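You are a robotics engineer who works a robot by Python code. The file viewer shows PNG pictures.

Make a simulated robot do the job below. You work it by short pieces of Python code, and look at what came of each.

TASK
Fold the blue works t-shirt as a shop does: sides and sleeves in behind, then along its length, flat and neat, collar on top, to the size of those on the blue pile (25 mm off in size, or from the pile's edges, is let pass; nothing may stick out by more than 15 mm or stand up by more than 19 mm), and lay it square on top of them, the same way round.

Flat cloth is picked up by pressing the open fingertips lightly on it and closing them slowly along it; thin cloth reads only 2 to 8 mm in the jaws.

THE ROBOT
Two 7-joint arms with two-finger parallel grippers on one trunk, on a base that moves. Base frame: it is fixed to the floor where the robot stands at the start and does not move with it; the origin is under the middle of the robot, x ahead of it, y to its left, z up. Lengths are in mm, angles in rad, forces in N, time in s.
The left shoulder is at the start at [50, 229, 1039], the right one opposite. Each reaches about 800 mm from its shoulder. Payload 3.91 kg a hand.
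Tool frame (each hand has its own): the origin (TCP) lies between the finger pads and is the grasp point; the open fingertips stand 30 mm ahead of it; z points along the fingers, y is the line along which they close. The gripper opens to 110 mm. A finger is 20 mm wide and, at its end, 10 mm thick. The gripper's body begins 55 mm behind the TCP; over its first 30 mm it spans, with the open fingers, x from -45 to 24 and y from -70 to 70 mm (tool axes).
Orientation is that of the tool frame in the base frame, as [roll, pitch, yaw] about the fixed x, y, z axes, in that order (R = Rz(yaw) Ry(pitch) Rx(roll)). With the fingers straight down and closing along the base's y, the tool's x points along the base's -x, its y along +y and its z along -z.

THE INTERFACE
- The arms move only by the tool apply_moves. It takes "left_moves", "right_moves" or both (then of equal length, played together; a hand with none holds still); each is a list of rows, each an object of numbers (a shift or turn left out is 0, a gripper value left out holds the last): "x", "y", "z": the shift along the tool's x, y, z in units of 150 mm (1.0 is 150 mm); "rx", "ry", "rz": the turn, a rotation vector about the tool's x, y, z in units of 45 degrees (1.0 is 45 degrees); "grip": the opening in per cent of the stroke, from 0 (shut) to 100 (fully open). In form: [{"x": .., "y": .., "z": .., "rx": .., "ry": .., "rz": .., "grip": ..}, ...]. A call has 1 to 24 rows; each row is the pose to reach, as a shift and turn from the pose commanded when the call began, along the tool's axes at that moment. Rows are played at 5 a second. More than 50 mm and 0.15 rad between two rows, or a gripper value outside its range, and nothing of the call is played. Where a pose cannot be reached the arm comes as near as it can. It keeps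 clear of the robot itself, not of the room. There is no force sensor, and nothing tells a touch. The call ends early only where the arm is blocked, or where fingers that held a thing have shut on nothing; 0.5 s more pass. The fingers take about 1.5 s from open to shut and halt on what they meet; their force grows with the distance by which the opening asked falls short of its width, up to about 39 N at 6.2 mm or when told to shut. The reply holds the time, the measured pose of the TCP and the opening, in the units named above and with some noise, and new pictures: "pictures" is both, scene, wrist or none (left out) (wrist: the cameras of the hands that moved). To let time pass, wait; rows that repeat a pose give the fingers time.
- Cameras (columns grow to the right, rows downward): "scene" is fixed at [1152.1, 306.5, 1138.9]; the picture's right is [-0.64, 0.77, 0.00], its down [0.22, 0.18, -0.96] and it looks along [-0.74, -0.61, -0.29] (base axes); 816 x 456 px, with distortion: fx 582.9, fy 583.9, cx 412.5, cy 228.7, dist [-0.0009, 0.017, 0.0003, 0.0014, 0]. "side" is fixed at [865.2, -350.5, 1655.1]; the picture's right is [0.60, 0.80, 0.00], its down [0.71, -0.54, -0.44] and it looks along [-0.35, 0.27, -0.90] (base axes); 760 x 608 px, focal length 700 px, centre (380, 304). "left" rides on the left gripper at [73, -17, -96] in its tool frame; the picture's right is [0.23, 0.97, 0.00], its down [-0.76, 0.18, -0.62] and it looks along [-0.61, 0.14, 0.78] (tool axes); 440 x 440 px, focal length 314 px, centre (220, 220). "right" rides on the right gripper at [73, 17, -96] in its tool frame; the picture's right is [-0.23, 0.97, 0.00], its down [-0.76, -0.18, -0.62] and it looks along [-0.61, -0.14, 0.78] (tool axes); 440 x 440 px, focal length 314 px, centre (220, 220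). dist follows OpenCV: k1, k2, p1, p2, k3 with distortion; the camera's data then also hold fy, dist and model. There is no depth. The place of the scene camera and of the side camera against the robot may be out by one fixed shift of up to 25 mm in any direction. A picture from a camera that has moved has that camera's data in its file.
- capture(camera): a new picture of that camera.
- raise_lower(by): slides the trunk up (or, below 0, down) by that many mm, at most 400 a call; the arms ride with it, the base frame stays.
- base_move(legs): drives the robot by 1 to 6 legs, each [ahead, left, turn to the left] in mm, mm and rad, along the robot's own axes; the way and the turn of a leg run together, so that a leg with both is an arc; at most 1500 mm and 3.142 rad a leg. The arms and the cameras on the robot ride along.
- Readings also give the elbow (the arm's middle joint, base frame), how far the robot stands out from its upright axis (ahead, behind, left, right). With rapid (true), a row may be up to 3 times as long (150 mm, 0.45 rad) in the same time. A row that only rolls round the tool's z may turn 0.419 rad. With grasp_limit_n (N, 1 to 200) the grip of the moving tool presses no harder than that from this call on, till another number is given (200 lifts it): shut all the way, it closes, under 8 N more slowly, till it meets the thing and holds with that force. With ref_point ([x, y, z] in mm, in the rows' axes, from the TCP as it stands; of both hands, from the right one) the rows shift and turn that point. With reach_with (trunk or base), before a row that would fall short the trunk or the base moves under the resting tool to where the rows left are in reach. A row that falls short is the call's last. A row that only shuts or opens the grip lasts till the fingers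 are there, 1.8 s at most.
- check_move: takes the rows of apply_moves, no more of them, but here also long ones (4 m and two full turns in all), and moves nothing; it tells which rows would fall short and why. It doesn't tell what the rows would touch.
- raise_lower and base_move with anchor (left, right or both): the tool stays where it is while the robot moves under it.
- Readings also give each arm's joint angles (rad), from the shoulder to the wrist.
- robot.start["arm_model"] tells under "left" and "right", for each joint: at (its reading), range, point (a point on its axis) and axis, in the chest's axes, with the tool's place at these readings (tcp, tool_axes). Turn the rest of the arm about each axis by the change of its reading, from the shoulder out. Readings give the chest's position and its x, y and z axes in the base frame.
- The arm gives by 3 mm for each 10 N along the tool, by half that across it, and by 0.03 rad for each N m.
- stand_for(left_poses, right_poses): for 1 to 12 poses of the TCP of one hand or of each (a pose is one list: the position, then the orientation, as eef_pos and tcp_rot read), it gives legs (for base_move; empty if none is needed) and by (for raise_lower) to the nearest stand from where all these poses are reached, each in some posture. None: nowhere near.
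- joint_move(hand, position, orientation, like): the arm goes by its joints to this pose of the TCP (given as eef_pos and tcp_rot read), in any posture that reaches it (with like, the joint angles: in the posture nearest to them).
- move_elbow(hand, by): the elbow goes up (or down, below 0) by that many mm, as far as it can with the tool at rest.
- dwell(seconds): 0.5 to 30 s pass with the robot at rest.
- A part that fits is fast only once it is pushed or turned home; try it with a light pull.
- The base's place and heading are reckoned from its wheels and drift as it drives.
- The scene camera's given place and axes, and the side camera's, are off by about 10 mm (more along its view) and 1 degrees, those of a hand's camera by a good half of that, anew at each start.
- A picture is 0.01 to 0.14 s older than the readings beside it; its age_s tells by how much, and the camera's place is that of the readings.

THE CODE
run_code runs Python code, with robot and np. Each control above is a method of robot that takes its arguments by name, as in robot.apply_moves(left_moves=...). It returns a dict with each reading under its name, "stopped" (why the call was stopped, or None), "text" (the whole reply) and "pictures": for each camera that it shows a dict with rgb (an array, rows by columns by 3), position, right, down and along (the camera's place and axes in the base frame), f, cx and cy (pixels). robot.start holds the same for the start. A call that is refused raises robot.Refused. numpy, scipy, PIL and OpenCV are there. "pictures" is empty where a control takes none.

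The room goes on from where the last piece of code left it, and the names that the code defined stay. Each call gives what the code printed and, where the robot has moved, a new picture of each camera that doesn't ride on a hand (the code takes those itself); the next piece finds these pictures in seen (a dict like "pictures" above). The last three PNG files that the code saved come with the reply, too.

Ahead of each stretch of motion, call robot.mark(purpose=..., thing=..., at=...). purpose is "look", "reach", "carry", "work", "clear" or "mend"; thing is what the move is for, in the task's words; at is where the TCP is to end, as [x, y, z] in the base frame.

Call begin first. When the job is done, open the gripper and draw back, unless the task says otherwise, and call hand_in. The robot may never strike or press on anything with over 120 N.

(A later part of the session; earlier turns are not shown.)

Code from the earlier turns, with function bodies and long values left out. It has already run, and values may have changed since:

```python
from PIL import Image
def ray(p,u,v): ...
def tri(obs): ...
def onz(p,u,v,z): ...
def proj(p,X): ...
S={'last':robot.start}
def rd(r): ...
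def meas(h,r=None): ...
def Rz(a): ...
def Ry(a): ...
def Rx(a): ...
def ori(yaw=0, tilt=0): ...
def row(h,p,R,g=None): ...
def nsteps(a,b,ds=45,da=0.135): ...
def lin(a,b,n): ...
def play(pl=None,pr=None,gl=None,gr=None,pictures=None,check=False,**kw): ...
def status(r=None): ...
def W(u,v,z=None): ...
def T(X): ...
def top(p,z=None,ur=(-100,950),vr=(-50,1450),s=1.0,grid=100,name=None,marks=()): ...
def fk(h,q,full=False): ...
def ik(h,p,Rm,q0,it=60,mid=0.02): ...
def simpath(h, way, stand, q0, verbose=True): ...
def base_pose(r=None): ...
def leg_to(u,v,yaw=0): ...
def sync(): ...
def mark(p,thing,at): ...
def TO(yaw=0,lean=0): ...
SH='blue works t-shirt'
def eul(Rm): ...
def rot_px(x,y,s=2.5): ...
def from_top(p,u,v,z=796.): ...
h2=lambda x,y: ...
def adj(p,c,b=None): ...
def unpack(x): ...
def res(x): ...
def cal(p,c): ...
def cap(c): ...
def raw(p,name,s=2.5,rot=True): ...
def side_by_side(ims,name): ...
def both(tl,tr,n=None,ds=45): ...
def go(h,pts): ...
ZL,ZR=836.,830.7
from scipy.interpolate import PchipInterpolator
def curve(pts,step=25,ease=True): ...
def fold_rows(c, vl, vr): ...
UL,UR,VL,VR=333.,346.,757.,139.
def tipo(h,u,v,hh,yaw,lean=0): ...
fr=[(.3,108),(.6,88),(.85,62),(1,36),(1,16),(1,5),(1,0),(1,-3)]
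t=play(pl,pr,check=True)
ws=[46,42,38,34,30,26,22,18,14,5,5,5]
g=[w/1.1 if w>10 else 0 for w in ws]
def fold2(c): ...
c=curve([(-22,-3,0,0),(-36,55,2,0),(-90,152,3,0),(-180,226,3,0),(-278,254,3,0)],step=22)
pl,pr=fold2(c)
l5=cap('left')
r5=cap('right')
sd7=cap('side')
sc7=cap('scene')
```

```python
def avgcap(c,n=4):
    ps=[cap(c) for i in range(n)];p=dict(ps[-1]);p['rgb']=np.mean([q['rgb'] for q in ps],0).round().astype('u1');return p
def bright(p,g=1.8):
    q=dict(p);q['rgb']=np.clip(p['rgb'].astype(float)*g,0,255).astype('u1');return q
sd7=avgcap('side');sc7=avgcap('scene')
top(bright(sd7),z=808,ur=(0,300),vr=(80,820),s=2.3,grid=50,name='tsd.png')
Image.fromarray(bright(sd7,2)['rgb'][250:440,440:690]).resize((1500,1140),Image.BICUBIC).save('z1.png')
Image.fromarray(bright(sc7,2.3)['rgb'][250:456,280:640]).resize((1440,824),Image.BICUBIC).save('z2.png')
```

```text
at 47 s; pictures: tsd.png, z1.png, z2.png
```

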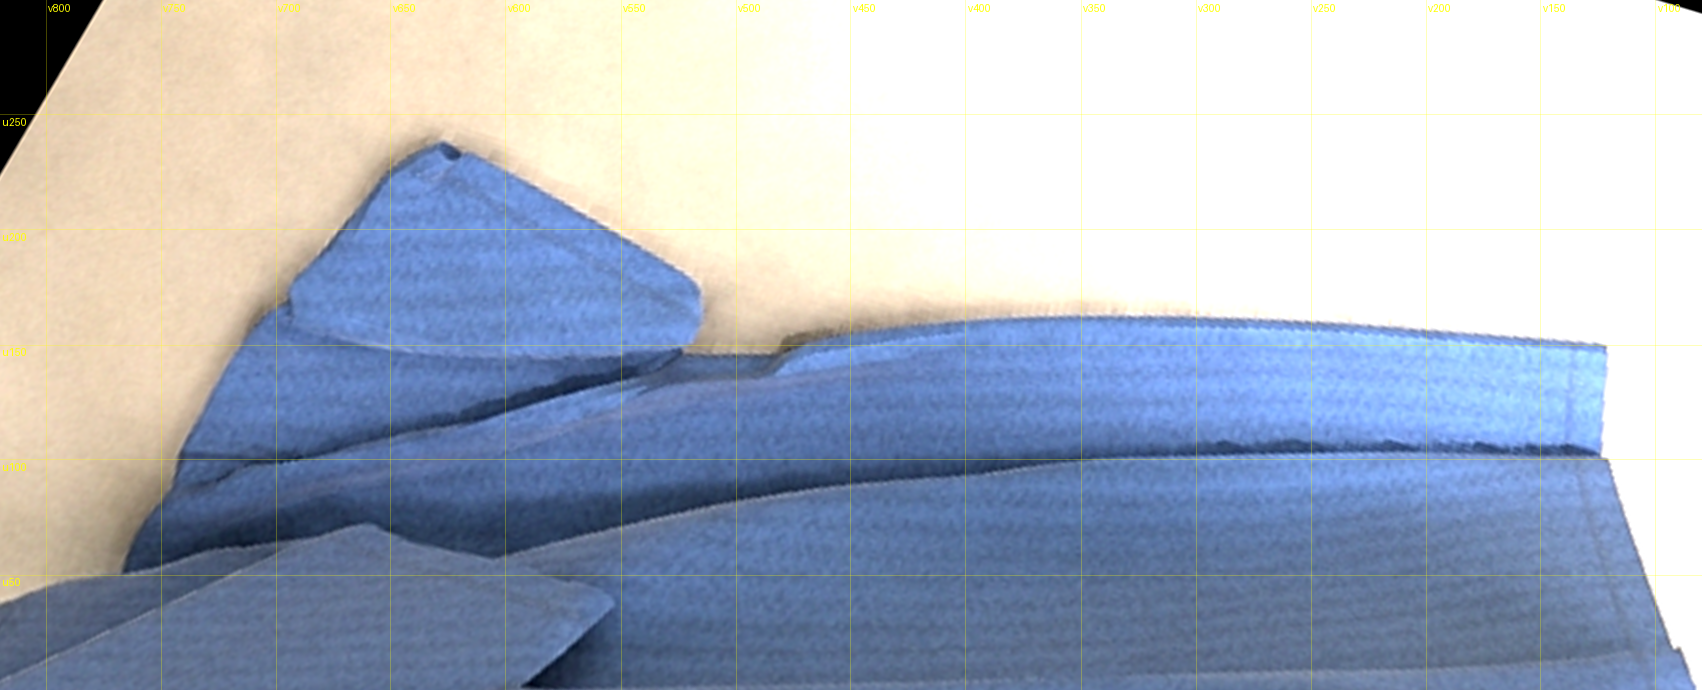

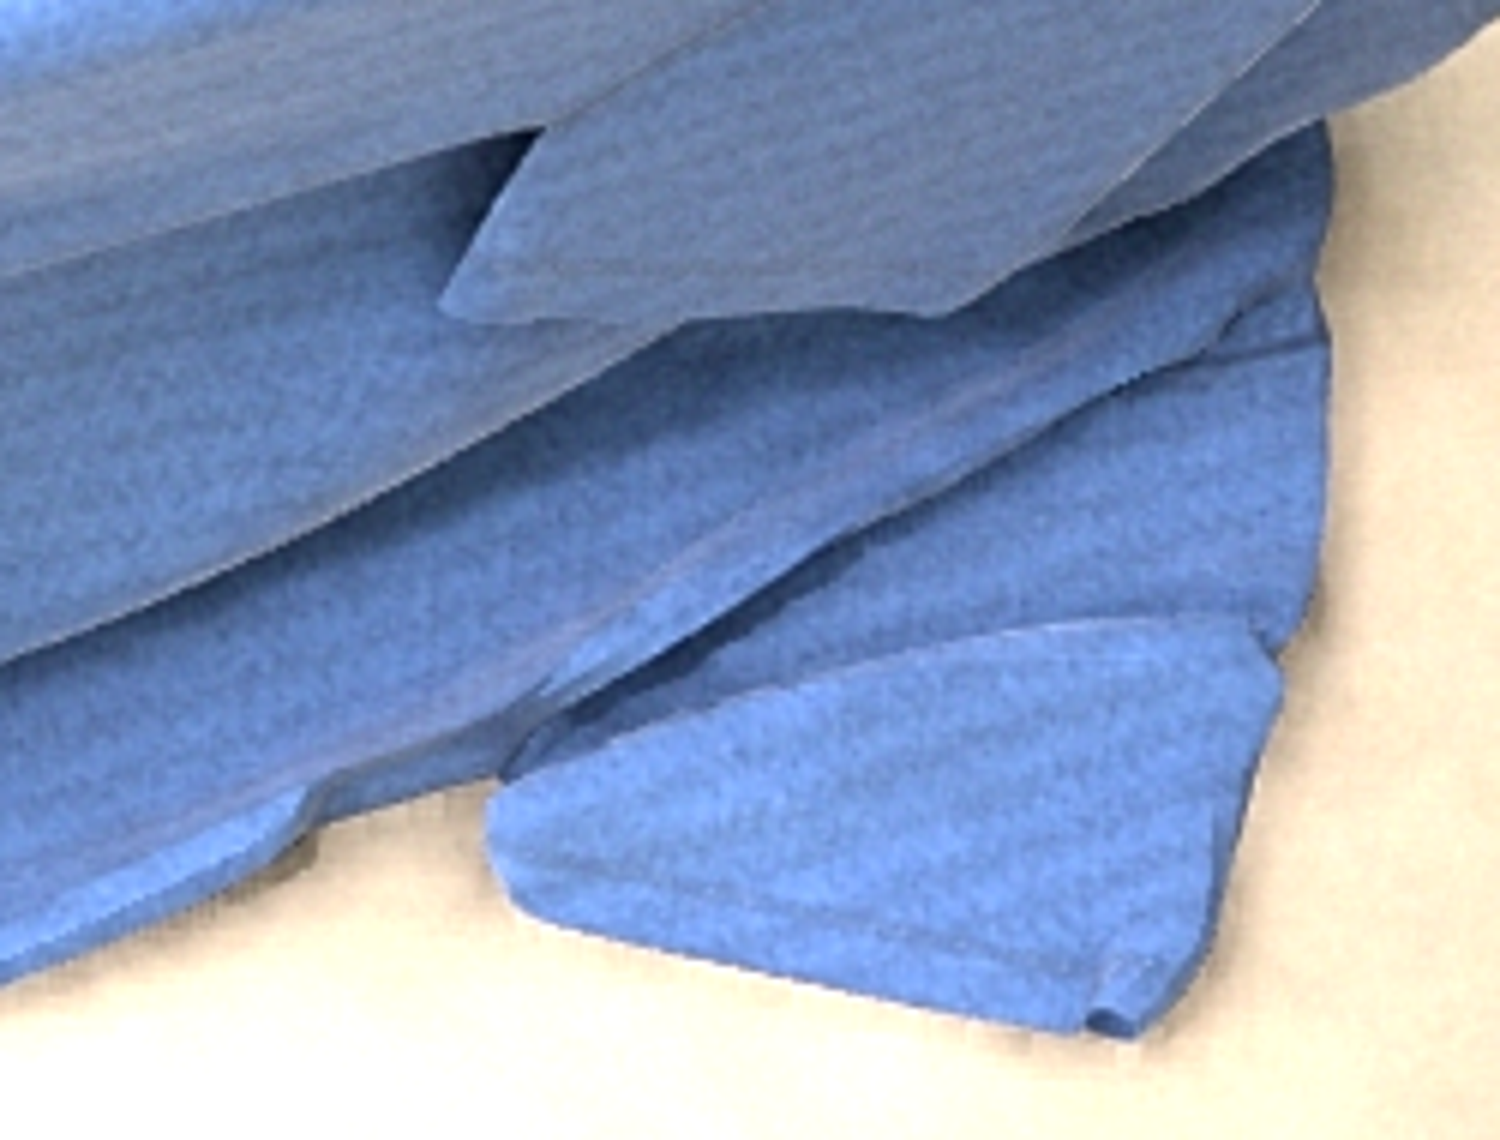

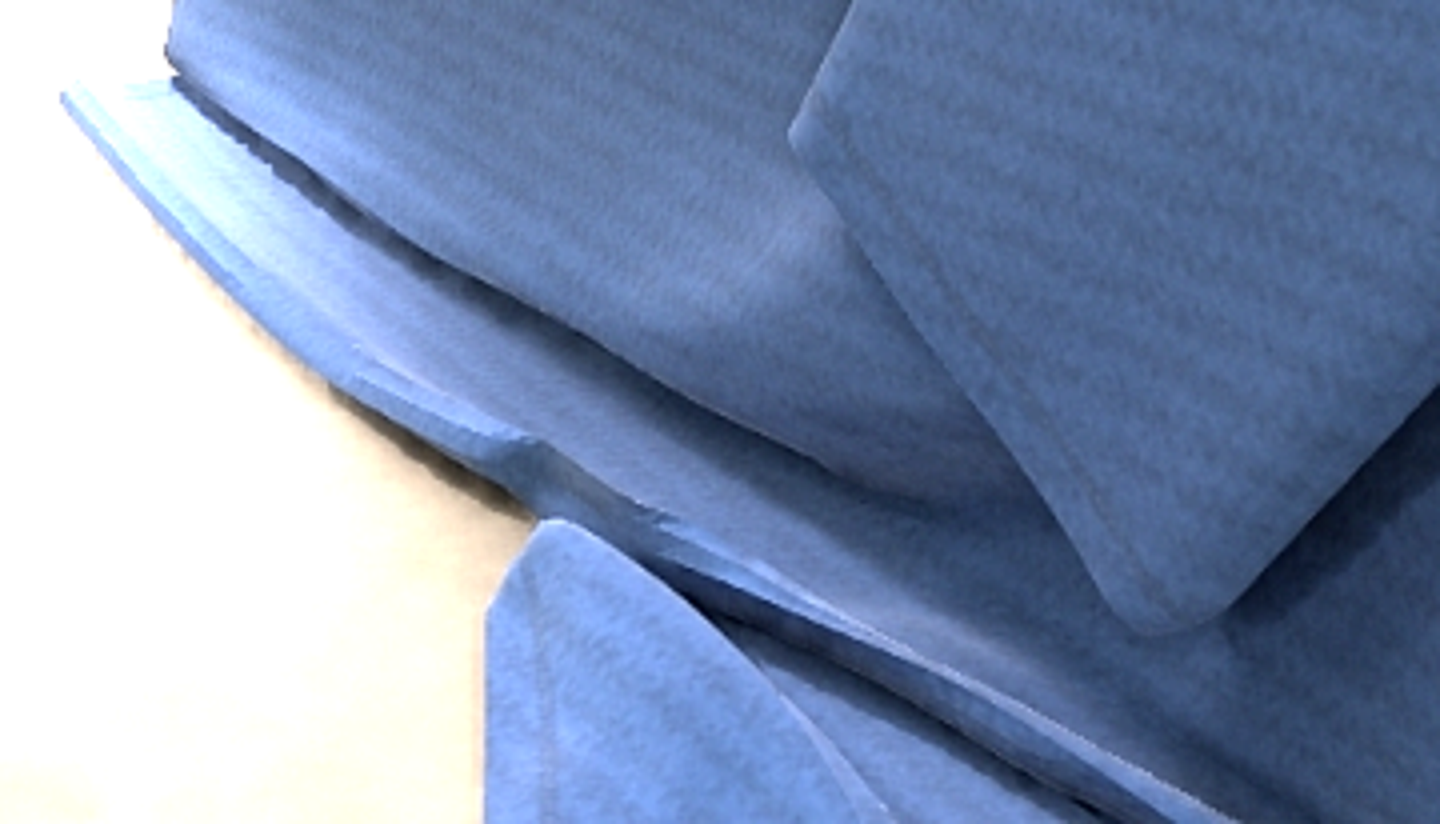

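```python
c=curve([(-278,254,3,0),(-255,232,3,0),(-180,152,3,-4),(-127,97,3,-8),(-68,36,3,-13),(-44,19,3,-15),(-19,12,3,-15)],step=18)
pl,pr=fold2(c)
t=play(pl,pr,check=True);print(t,len(c))
if 'fall short' not in t:
    mark('work',SH,pl[-1][0])
    r=play(pl,pr);status()
    l5=cap('left');r5=cap('right')
    side_by_side([raw(l5,None,1.8),raw(r5,None,1.8)],'raw.png')
    top(cap('side'),z=812,ur=(0,450),vr=(50,900),s=1.8,grid=50,name='tsd.png')
```

```text
every row is in reach 22
left [964.  142.4 846.9] err [-0.3 -0.7 -0.1] ang 0.004 grip 4.7 q [1.497, 0.482, -1.894, 0.763, -1.285, 1.531, -1.33] elb [761.0, 273.0, 1113.0]
right [ 763.3 -447.   841.5] err [ 0.2  0.7 -0.2] ang 0.007 grip 5.1 q [1.454, 0.464, -1.827, 0.641, -1.339, 1.555, -1.407] elb [526.0, -392.9, 1101.0]
t 51.6 base [328.5, 47.6, -0.344] chest [328.9, 48.5, 1139.8]
at 52 s; pictures: scene, side, raw.png, tsd.png
```

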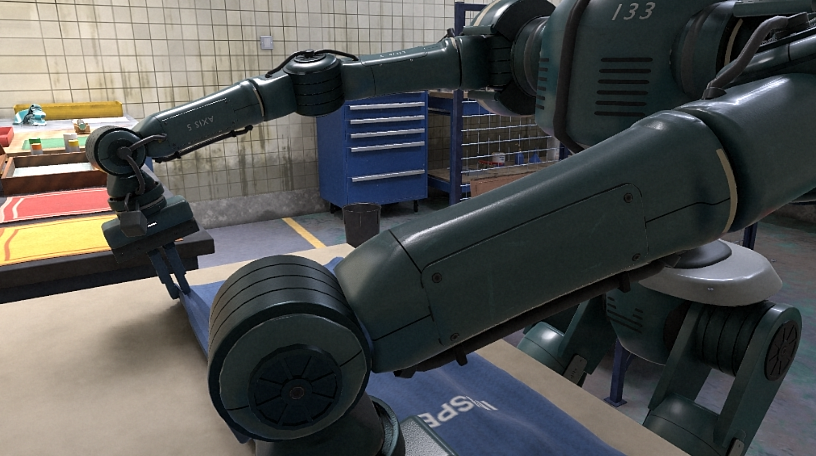

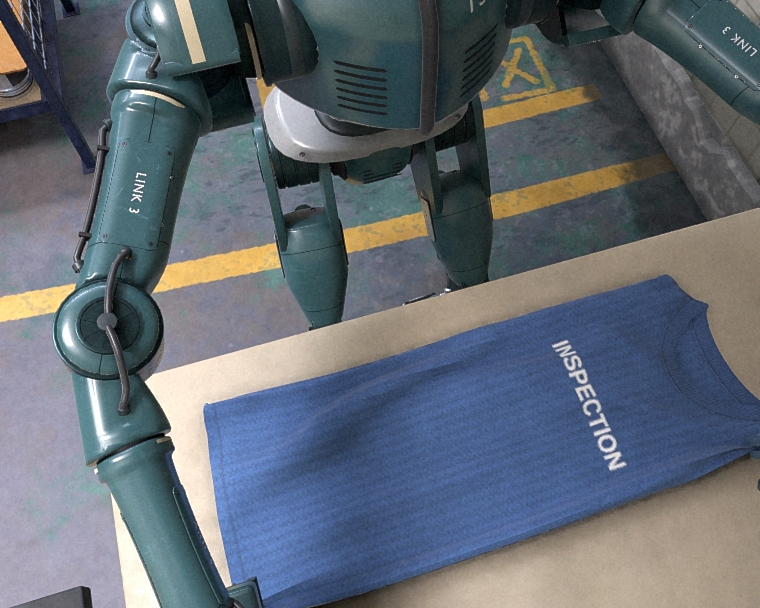

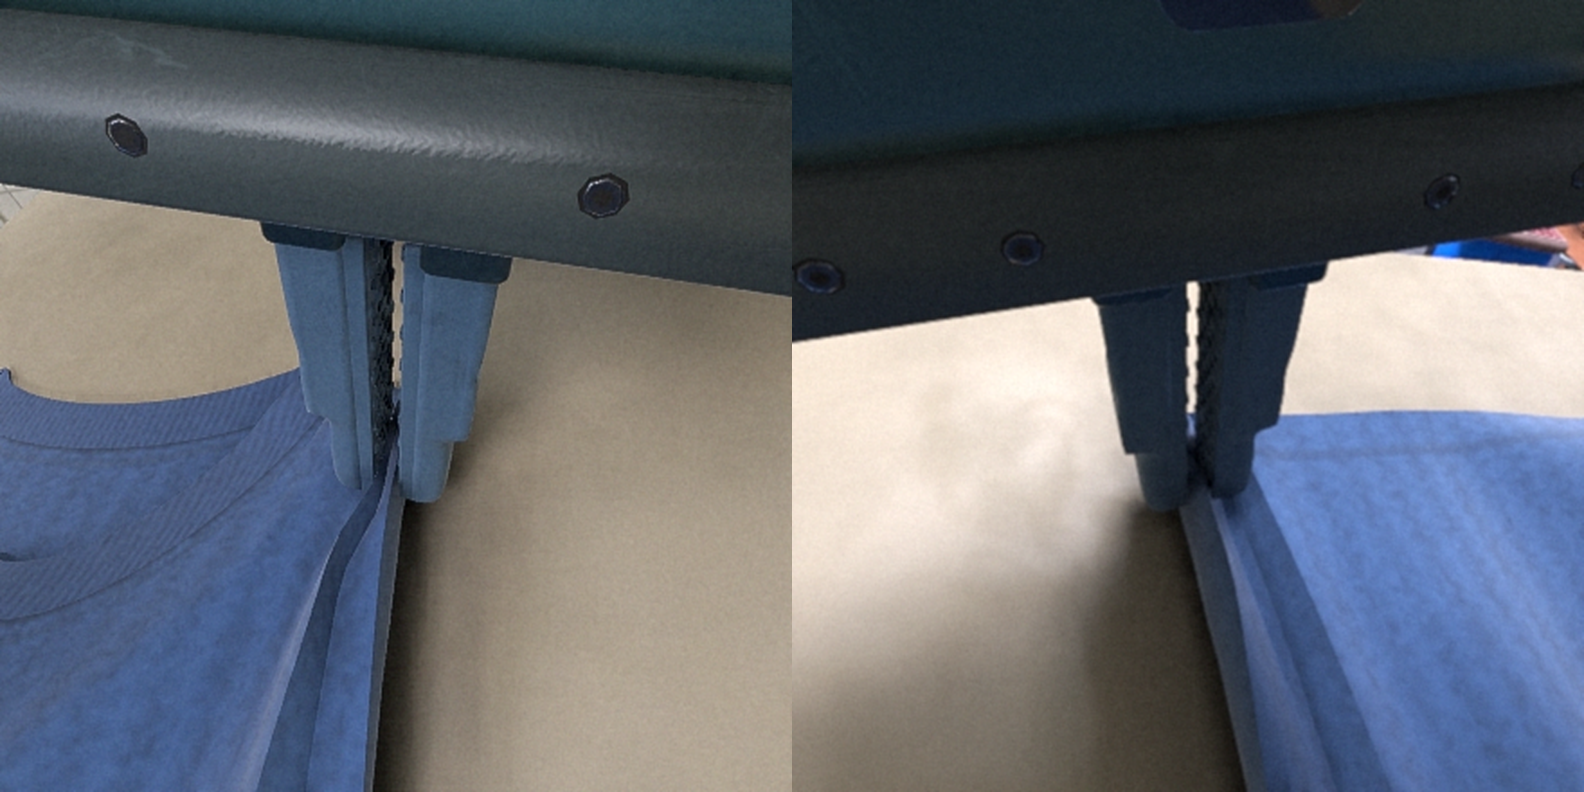

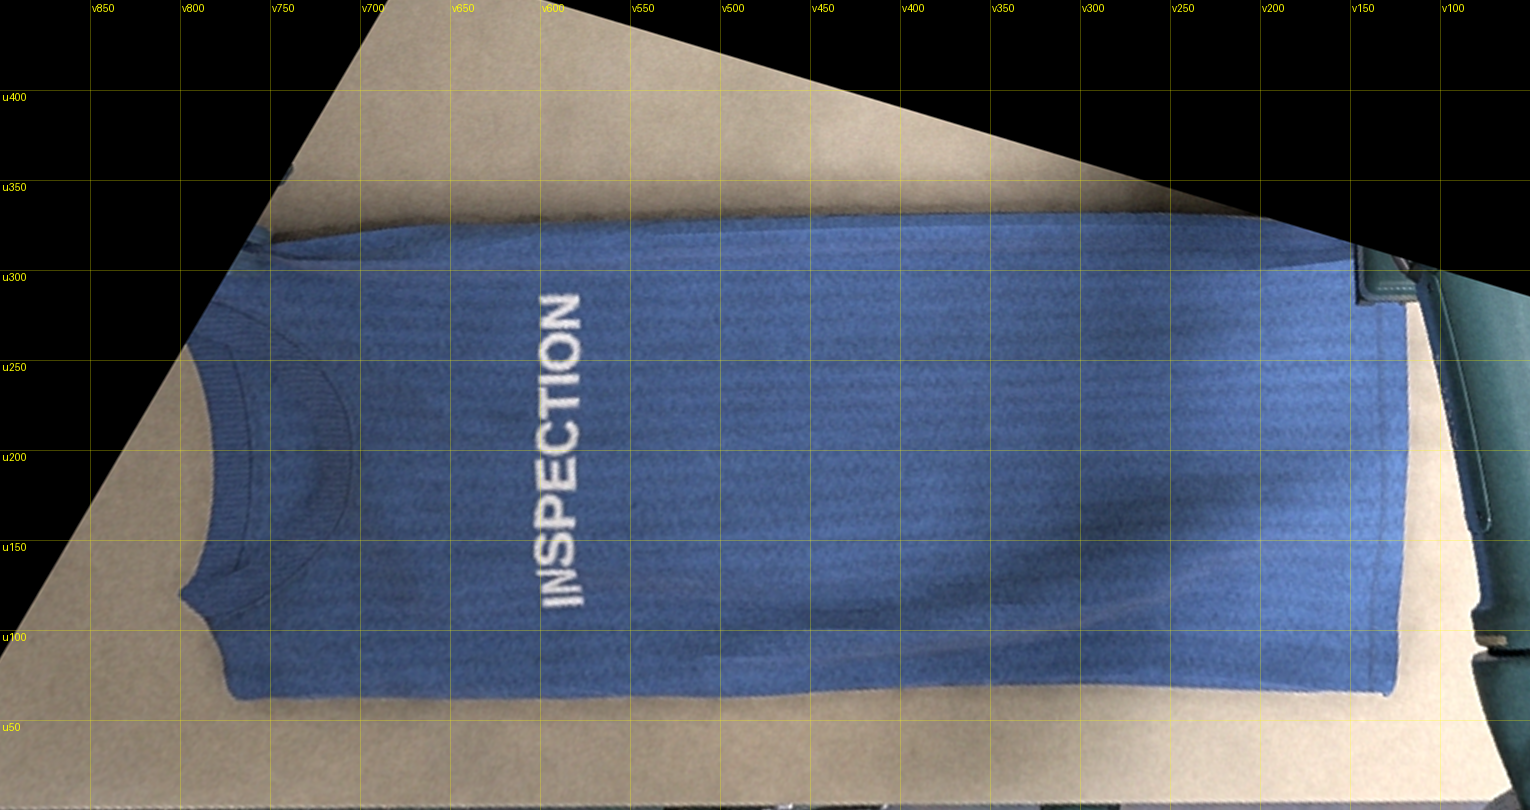

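```python
pl=[tipo('left',UL+du,VL+3,hh,90,-15) for du,hh in((-15,11),(-11,10),(-8,10))]
pr=[tipo('right',UR+du,VR-3,hh,-90,-15) for du,hh in((-14,11),(-8,10),(-4,10))]
t=play(pl,pr,check=True);print(t)
if 'fall short' not in t:
    r=play(pl,pr);status()
    top(bright(cap('side'),1.3),z=812,ur=(0,450),vr=(50,900),s=1.8,grid=50,name='tsd.png')
```

```text
every row is in reach
left [974.2 138.2 845.2] err [-0.4 -1.2  0.2] ang 0.005 grip 4.7 q [1.477, 0.421, -1.887, 0.637, -1.279, 1.548, -1.389] elb [761.8, 253.9, 1105.9]
right [ 777.2 -452.1  839.9] err [0.  0.7 0.2] ang 0.006 grip 5.1 q [1.419, 0.326, -1.819, 0.356, -1.328, 1.595, -1.539] elb [551.1, -359.0, 1090.2]
t 52.8 base [328.5, 47.6, -0.344] chest [328.9, 48.4, 1139.8]
at 53 s; pictures: scene, side, tsd.png
```

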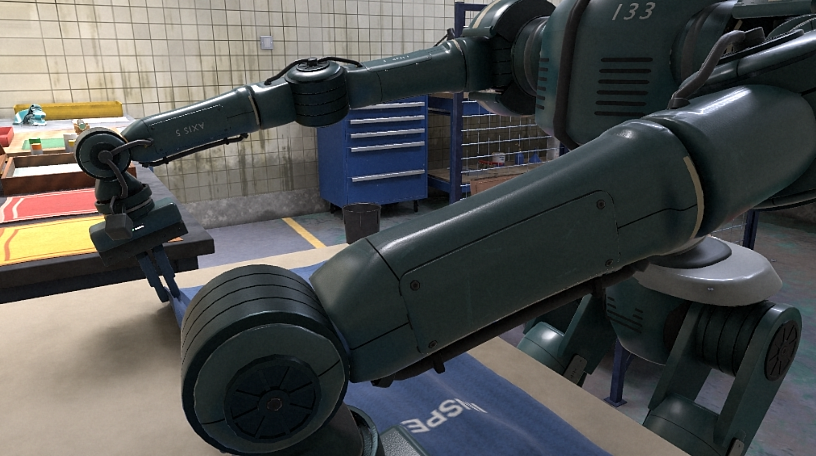

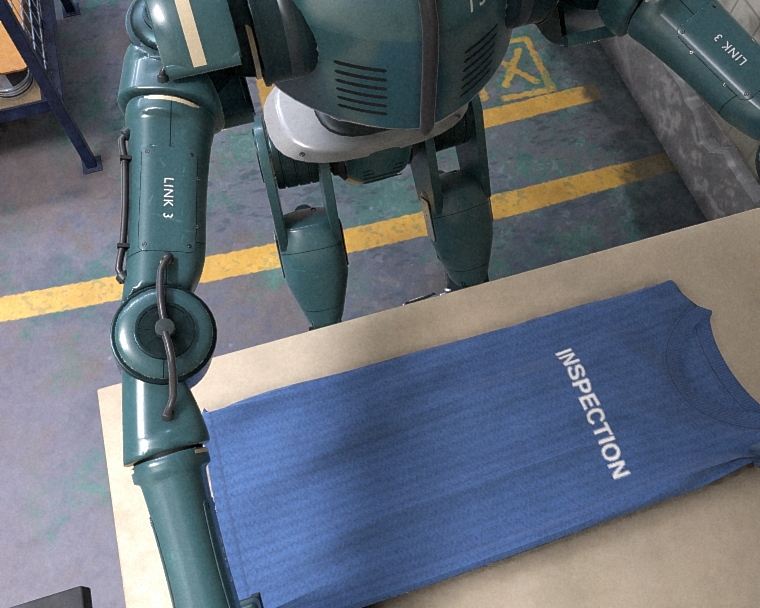

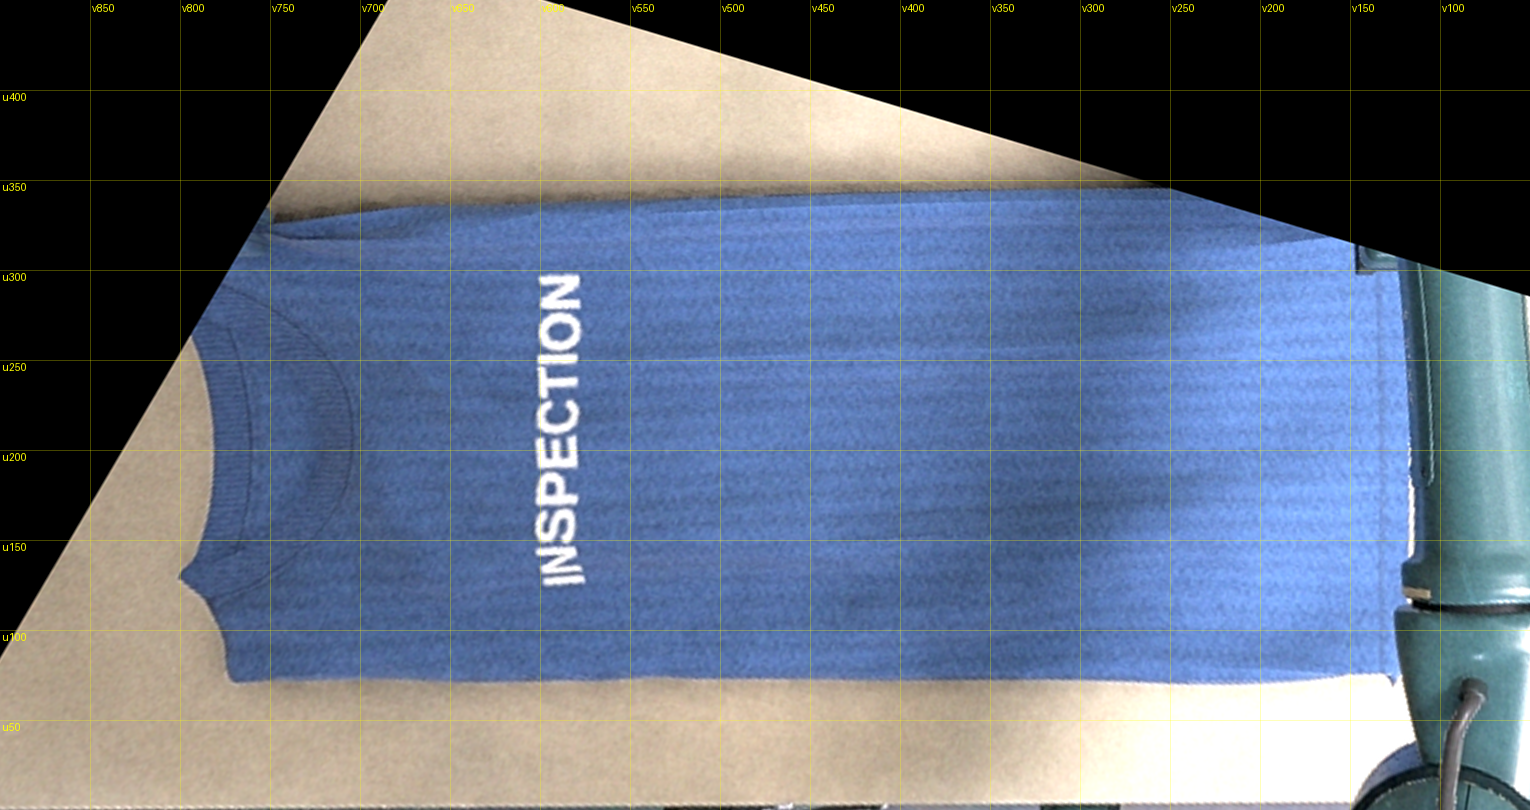

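```python
seq=[(1,10,-14),(3,11,-12),(6,13,-10),(9,26,-7),(9,52,-3),(-5,85,0),(-35,115,0),(-65,135,0)]
g=[12,22,28,32,38,45,45,45]
pl=[tipo('left',UL-8+du,VL,hh,90,ln) for du,hh,ln in seq]
pr=[tipo('right',UR-4+du,VR,hh,-90,ln) for du,hh,ln in seq]
t=play(pl,pr,g,g,check=True);print(t)
if 'fall short' not in t:
    mark('clear',SH,pl[-1][0])
    r=play(pl,pr,g,g);status()
    sd8=avgcap('side');sc8=avgcap('scene');l8=cap('left');r8=cap('right')
    top(bright(sd8,1.3),z=812,ur=(0,450),vr=(50,900),s=1.8,grid=50,name='tsd.png')
    raw(bright(sc8,1.5),'sc.png',2,False)
    side_by_side([top(l8,z=815,ur=(0,450),vr=(600,900),s=2,grid=50),top(r8,z=810,ur=(0,450),vr=(0,300),s=2,grid=50)],'top.png')
```

```text
every row is in reach
left [904.2 161.5 970.7] err [-1.   0.1 -0.3] ang 0.004 grip 49.1 q [1.848, 0.901, -1.897, 1.573, -1.401, 1.463, -0.942] elb [720.0, 397.9, 1189.0]
right [ 709.8 -425.5  965.6] err [-0.  -0.4 -0.1] ang 0.006 grip 49.5 q [1.785, 0.909, -1.834, 1.491, -1.429, 1.487, -1.0] elb [412.8, -471.0, 1176.9]
t 55.1 base [328.5, 47.6, -0.344] chest [329.6, 47.9, 1138.4]
at 55 s; pictures: scene, side, tsd.png, sc.png, top.png
```

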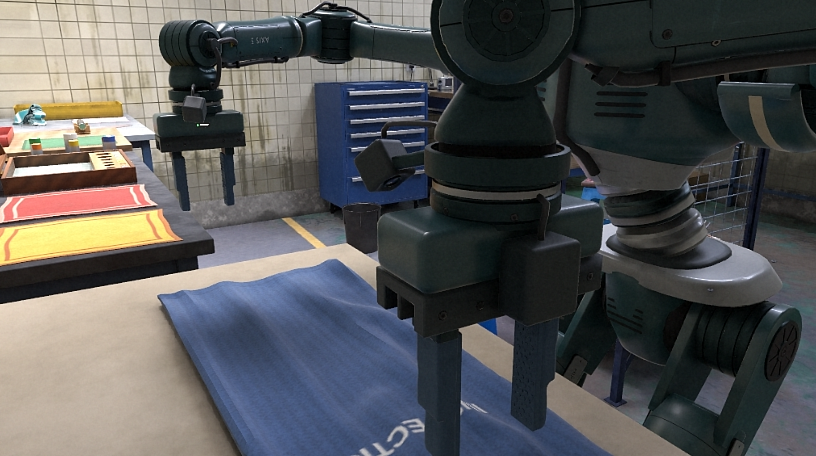

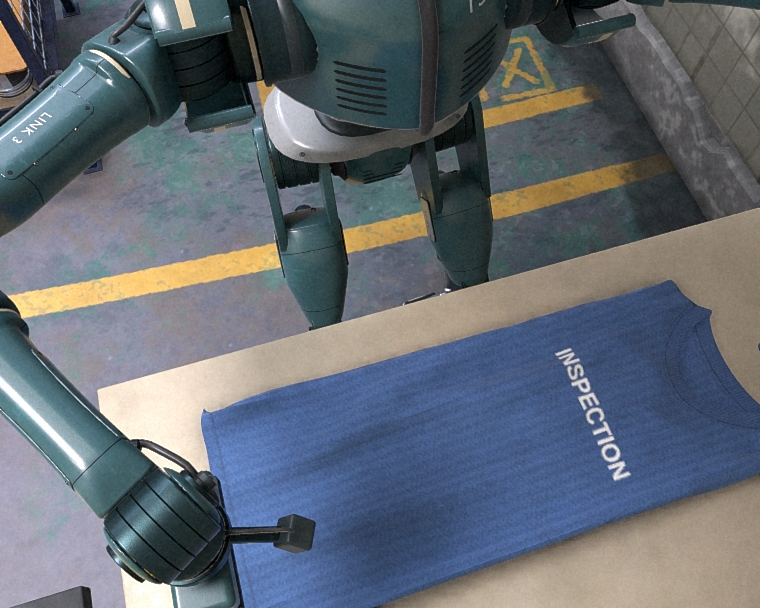

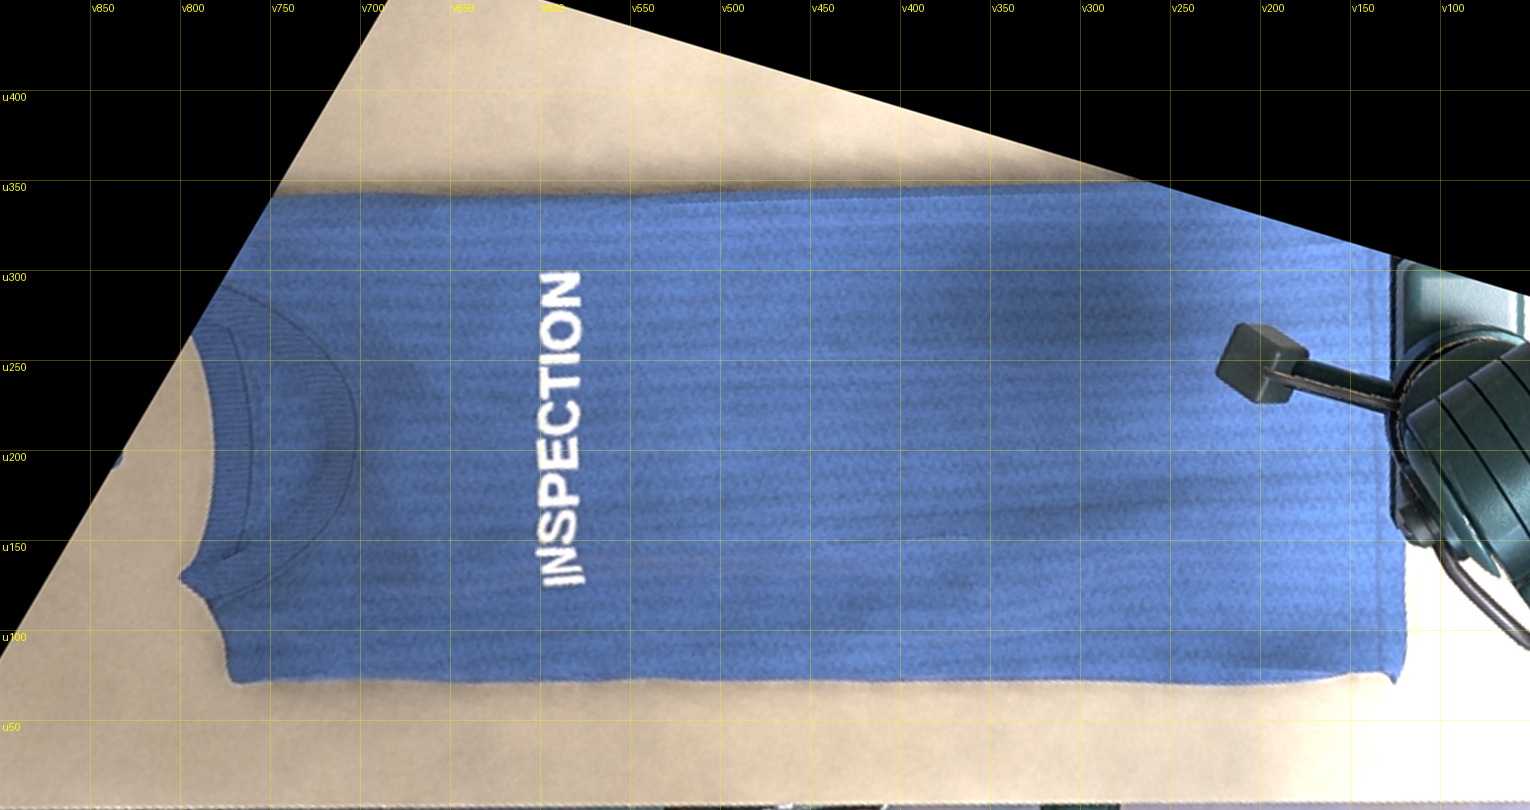

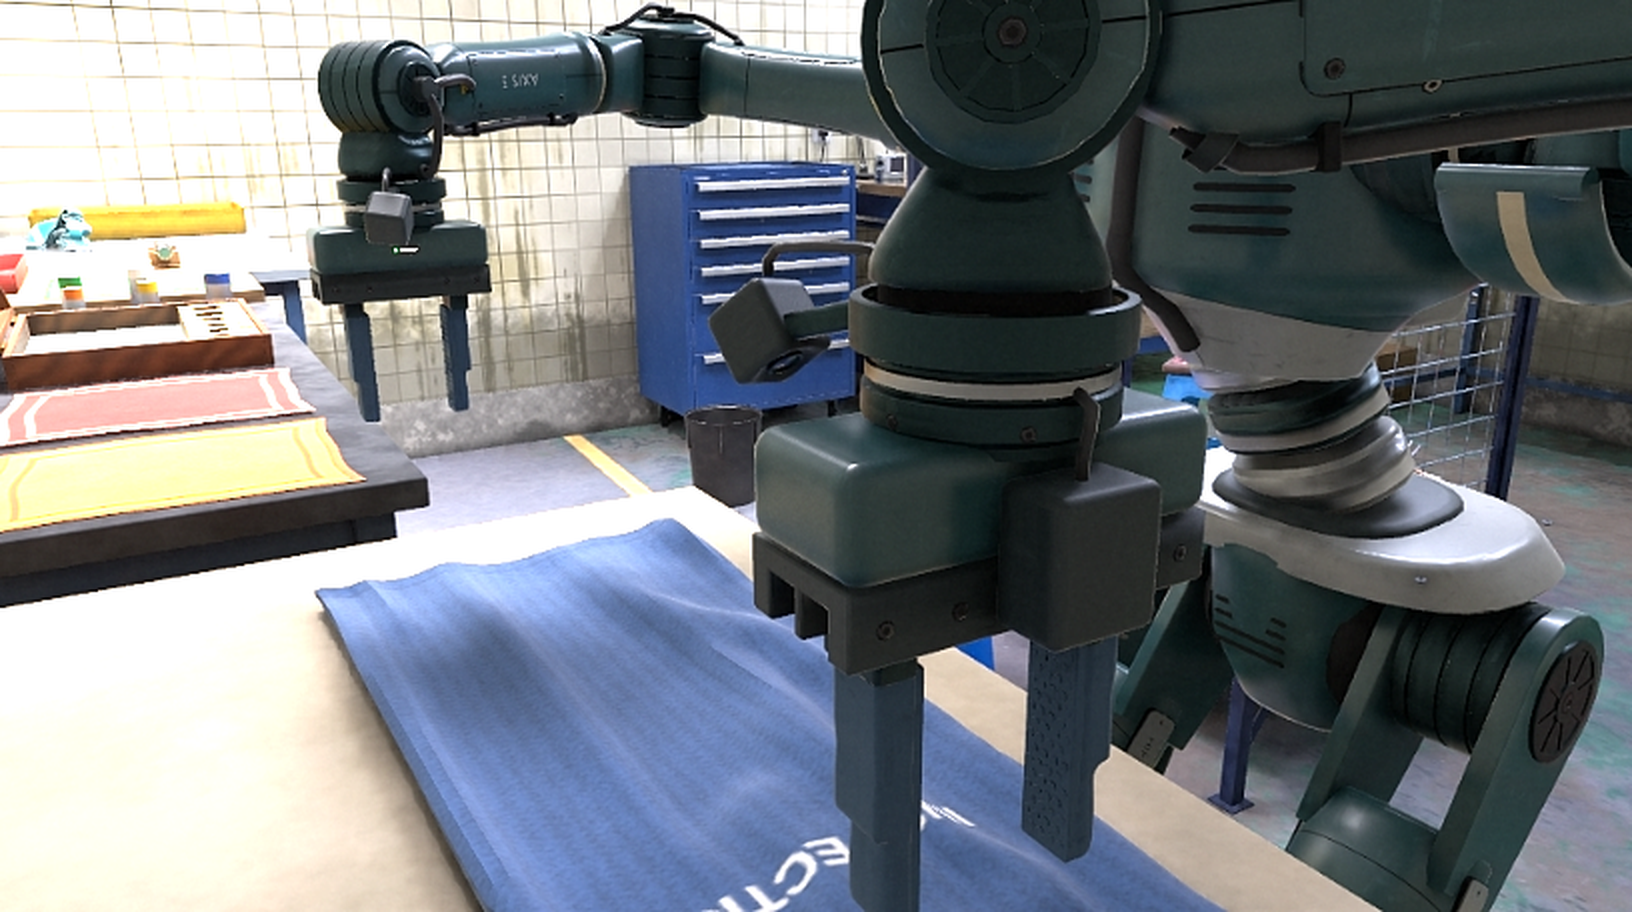

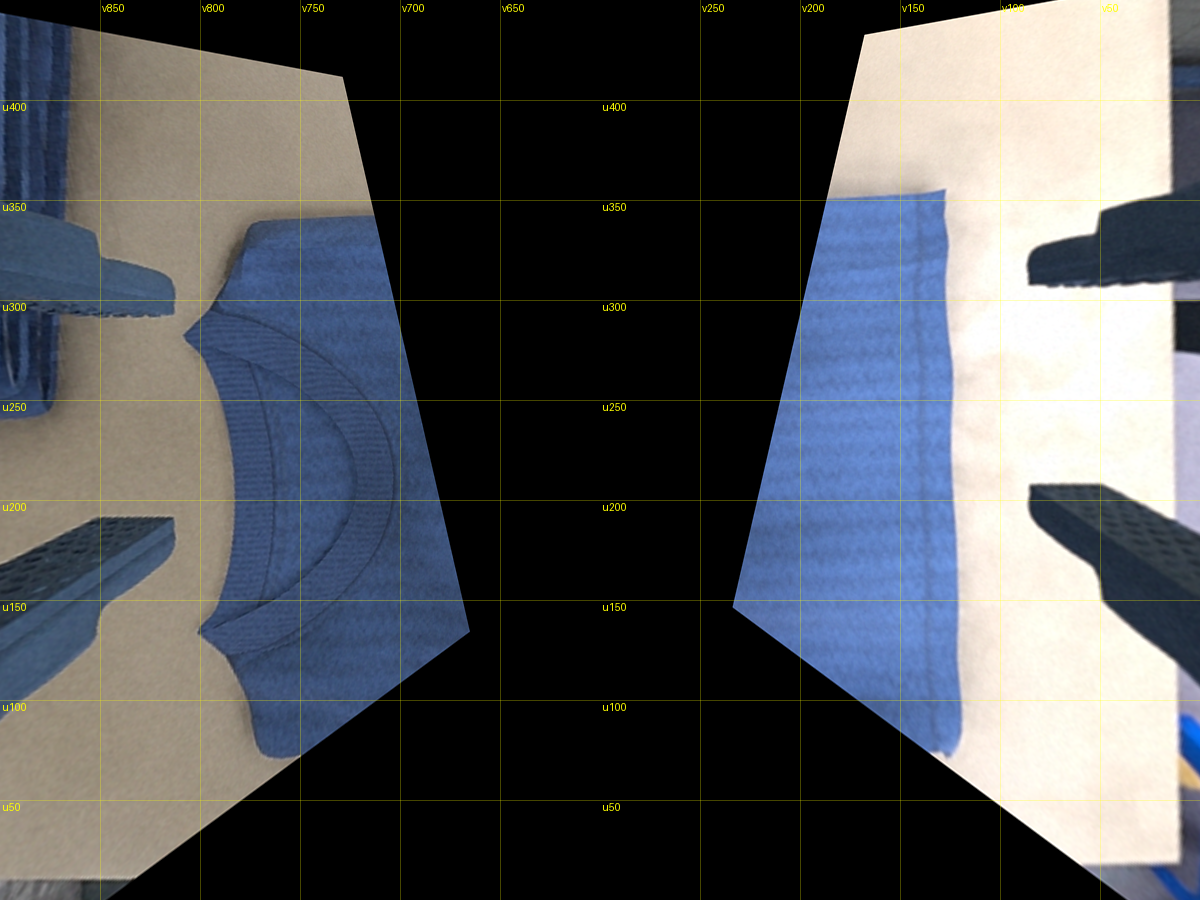

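```python
print('I',tri([(sd8,556,352),(sc8,488,412)])[0].round(), T(tri([(sd8,556,352),(sc8,488,412)])[0]))
print('hem corners',T(tri([(sd8,203,411),(sc8,335,259.5)])[0]))
print('pelvis front',T(onz(sd8,335,162,870)),T(onz(sd8,335,162,820)))
def RT(yaw,lean=0): return Ry(-lean)@ori(yaw)
def tipw(u,v,z,Rm): 
    p=np.array([u,v,z],float)-30*Rm[:,2];return (p[0],p[1],p[2],Rm)
st=(-243,452,1140,0)
ql,_=simpath('left',[tipw(150,560,900,RT(150)),tipw(94,448,808,RT(180)),tipw(94,448,1040,RT(180))],st,S['last']['left_joint angles'])
qr,_=simpath('right',[tipw(310,320,900,RT(-30)),tipw(323,448,808,RT(0)),tipw(323,448,1040,RT(0))],st,S['last']['right_joint angles'])
st=(-243,452,1275,0)
def pair(uc,vc,z,rot,lean,hw=114.5):
    d=Rz(rot)@np.array([hw,0,0]);Rl=Rz(rot)@Rx(lean)@ori(180);Rr=Rz(rot)@Rx(lean)@ori(0)
    return tipw(uc-d[0],vc-d[1],z,Rl),tipw(uc+d[0],vc+d[1],z,Rr)
way=[pair(208,448,1200,0,0),pair(215,470,1215,-45,5),pair(260,500,1225,-97,20)]
print(np.round(way[-1][0][3][:,2],2))
ql,_=simpath('left',[w[0] for w in way],st,ql);qr,_=simpath('right',[w[1] for w in way],st,qr)
for st in[(-200,890,1275,6),(-190,900,1240,4)]:
    print(st)
    way=[pair(320,1020,1225,-90,25),pair(605,1020,1205,-90,68),pair(440,1020,1030,-90,50),pair(270,1020,875,-90,30)]
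    simpath('left',[w[0] for w in way],st,ql);simpath('right',[w[1] for w in way],st,qr)
```

```text
I [714.  46. 802.] [119.4 583.3 802. ]
hem corners [ 77.5 125.2 818.1]
pelvis front [-209.1  374.2  870. ] [-248.   381.9  820. ]
left [150. 560. 930.] err 0 worst 0 ang 0.00 margin 0.52 [1.77, 0.6, -1.87, 2.0, -1.49, 1.34, 0.83] elb [  68.7  841.4 1187.4]
left [ 94. 448. 838.] err 0 worst 0 ang 0.00 margin 0.61 [1.54, 0.23, -1.91, 1.9, -1.72, 1.26, 1.71] elb [ 112.9  732.3 1123.8]
left [  94.  448. 1070.] err 0 worst 0 ang 0.00 margin 0.48 [2.0, 0.28, -1.6, 1.89, -1.16, 1.53, 1.6] elb [  83.5  748.4 1264.4]
right [310. 320. 930.] err 0 worst 0 ang 0.00 margin 0.59 [1.66, 0.43, -1.79, 1.28, -1.44, 1.42, -1.78] elb [  96.5  112.5 1161.8]
right [323. 448. 838.] err 0 worst 0 ang 0.00 margin 0.40 [1.45, -0.0, -1.78, 0.83, -1.52, 1.33, -2.3] elb [ 114.1  243.3 1097.7]
right [ 323.  448. 1070.] err 0 worst 0 ang 0.00 margin 0.33 [1.85, -0.0, -1.69, 0.82, -1.29, 1.68, -2.32] elb [ 105.8  243.4 1222.5]
[ 0.3 -0.  -0.9]
left [  93.5  448.  1230. ] err 0 worst 0 ang 0.00 margin 0.46 [2.07, 0.28, -1.6, 1.86, -1.08, 1.54, 1.57] elb [  74.1  748.  1418.7]
left [ 132.2  549.1 1244.9] err 0 worst 0 ang 0.00 margin 0.39 [2.15, 0.55, -1.7, 1.93, -1.12, 1.62, 0.56] elb [  38.   826.3 1423.3]
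left [ 263.8  614.9 1253.2] err 0 worst 0 ang 0.00 margin 0.56 [2.08, 0.7, -1.75, 1.73, -1.43, 1.45, -0.68] elb [  26.3  865.9 1394.1]
right [ 322.5  448.  1230. ] err 0 worst 0 ang 0.00 margin 0.30 [1.9, -0.02, -1.71, 0.77, -1.24, 1.71, -2.35] elb [ 100.8  250.5 1372. ]
right [ 294.1  387.2 1244.9] err 0 worst 0 ang 0.00 margin 0.46 [2.04, 0.28, -1.82, 1.21, -1.12, 1.54, -1.47] elb [  79.8  155.  1407.3]
right [ 235.9  387.6 1253.2] err 0 worst 0 ang 0.00 margin 0.62 [2.23, 0.38, -1.89, 1.7, -1.31, 1.39, -0.21] elb [  43.3  124.3 1451. ]
(-200, 890, 1275, 6)
left [ 307.3 1134.5 1252.2] err 0 worst 0 ang 0.00 margin 0.62 [2.07, 0.76, -1.76, 1.72, -1.52, 1.39, -0.72] elb [  14.8 1343.7 1384.7]
left [ 577.2 1134.5 1216.2] err 0 worst 0 ang 0.00 margin 0.64 [1.66, 0.31, -1.74, 0.82, -2.22, 0.51, -0.67] elb [ 116.3 1230.4 1298.5]
left [ 417.  1134.5 1049.3] err 0 worst 0 ang 0.00 margin 0.37 [1.51, 0.68, -1.8, 1.58, -2.49, 0.82, -0.31] elb [  57.4 1328.9 1253.8]
left [ 255.  1134.5  901. ] err 0 worst 0 ang 0.00 margin 0.32 [1.24, 0.83, -1.86, 1.87, -2.54, 0.95, -0.23] elb [  10.7 1360.  1196.9]
right [ 307.3  905.5 1252.2] err 0 worst 0 ang 0.00 margin 0.65 [2.19, 0.29, -1.88, 1.61, -1.41, 1.36, -0.21] elb [ 129.3  622.1 1445.7]
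right [ 577.2  905.5 1216.2] err 0 worst 0 ang 0.00 margin 0.43 [1.75, 0.03, -1.99, 0.79, -2.33, 0.79, -0.18] elb [ 177.9  707.5 1323.6]
right [ 417.   905.5 1049.3] err 0 worst 0 ang 0.00 margin 0.43 [1.63, 0.24, -1.99, 1.49, -2.43, 1.13, 0.17] elb [ 183.1  642.3 1286.2]
right [255.  905.5 901. ] err 0 worst 0 ang 0.00 margin 0.43 [1.36, 0.25, -2.03, 1.72, -2.43, 1.24, 0.34] elb [ 174.5  638.7 1203.1]
(-190, 900, 1240, 4)
left [ 307.3 1134.5 1252.2] err 0 worst 0 ang 0.00 margin 0.54 [2.14, 0.79, -1.73, 1.73, -1.47, 1.47, -0.7] elb [  26.9 1350.4 1363.5]
left [ 577.2 1134.5 1216.2] err 0 worst 0 ang 0.00 margin 0.63 [1.74, 0.4, -1.75, 0.96, -2.24, 0.6, -0.62] elb [ 125.5 1254.9 1285.1]
left [ 417.  1134.5 1049.3] err 0 worst 0 ang 0.00 margin 0.42 [1.59, 0.75, -1.81, 1.7, -2.44, 0.9, -0.3] elb [  68.9 1346.1 1239.1]
left [ 255.  1134.5  901. ] err 0 worst 0 ang 0.00 margin 0.36 [1.31, 0.9, -1.87, 2.01, -2.51, 1.03, -0.19] elb [  25.5 1377.1 1181.5]
right [ 307.3  905.5 1252.2] err 0 worst 0 ang 0.00 margin 0.60 [2.24, 0.28, -1.84, 1.58, -1.35, 1.41, -0.26] elb [ 120.6  624.4 1424.5]
right [ 577.2  905.5 1216.2] err 0 worst 0 ang 0.00 margin 0.43 [1.82, 0.03, -1.96, 0.82, -2.26, 0.81, -0.24] elb [ 177.4  705.9 1308.3]
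right [ 417.   905.5 1049.3] err 0 worst 0 ang 0.00 margin 0.49 [1.7, 0.25, -1.96, 1.55, -2.37, 1.16, 0.13] elb [ 182.5  636.9 1272.4]
right [255.  905.5 901. ] err 0 worst 0 ang 0.00 margin 0.49 [1.44, 0.26, -2.01, 1.82, -2.38, 1.28, 0.33] elb [ 179.7  633.1 1190.9]
at 55 s; pictures: none, as the robot has not moved
```

```python
VM=448.
def path3(h,pts,n):
    # pts: (u,v,h,yaw)
    pts=np.array(pts,float);d=np.r_[0,np.cumsum(np.linalg.norm(np.diff(pts[:,:3],axis=0),axis=1))]
    t=np.arange(1,n+1)/n;t=0.6*t+0.4*(1-np.cos(np.pi*t))/2
    return [tipo(h,*x) for x in PchipInterpolator(d,pts)(t*d[-1])]
pl=path3('left',[(260,757,135,90),(150,580,125,140),(94,VM,55,180)],15)
pr=path3('right',[(277,139,135,-90),(310,320,120,-40),(324,VM,55,0)],15)
g=list(np.linspace(45,55,16)[1:].round())
g=[45]*5+[50]*5+[55]*5
t=play(pl,pr,g,g,check=True);print(t)
if 'fall short' not in t:
    mark('reach',SH,tipo('left',94,VM,0,180)[0])
    r=play(pl,pr,g,g);status()
    l9=cap('left');r9=cap('right')
    side_by_side([raw(l9,None,1.8),raw(r9,None,1.8)],'raw.png')
    side_by_side([top(l9,z=815,ur=(0,450),vr=(300,600),s=2.4,grid=50,marks=[(94,VM)]),top(r9,z=810,ur=(0,450),vr=(300,600),s=2.4,grid=50,marks=[(324,VM)])],'top.png')
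```

```text
every row is in reach
left [643.1 -72.8 891.2] err [-0.5 -0.6  0.2] ang 0.006 grip 60.1 q [1.761, 0.19, -1.943, 1.943, -1.51, 1.197, 1.698] elb [753.0, 184.1, 1190.9]
right [ 860.  -151.   885.4] err [ 0.3 -0.2 -0.3] ang 0.002 grip 60.5 q [1.529, 0.044, -1.745, 0.911, -1.492, 1.407, -2.269] elb [594.1, -282.0, 1123.1]
t 58.6 base [328.5, 47.6, -0.344] chest [329.0, 48.0, 1139.6]
at 59 s; pictures: scene, side, raw.png, top.png
```

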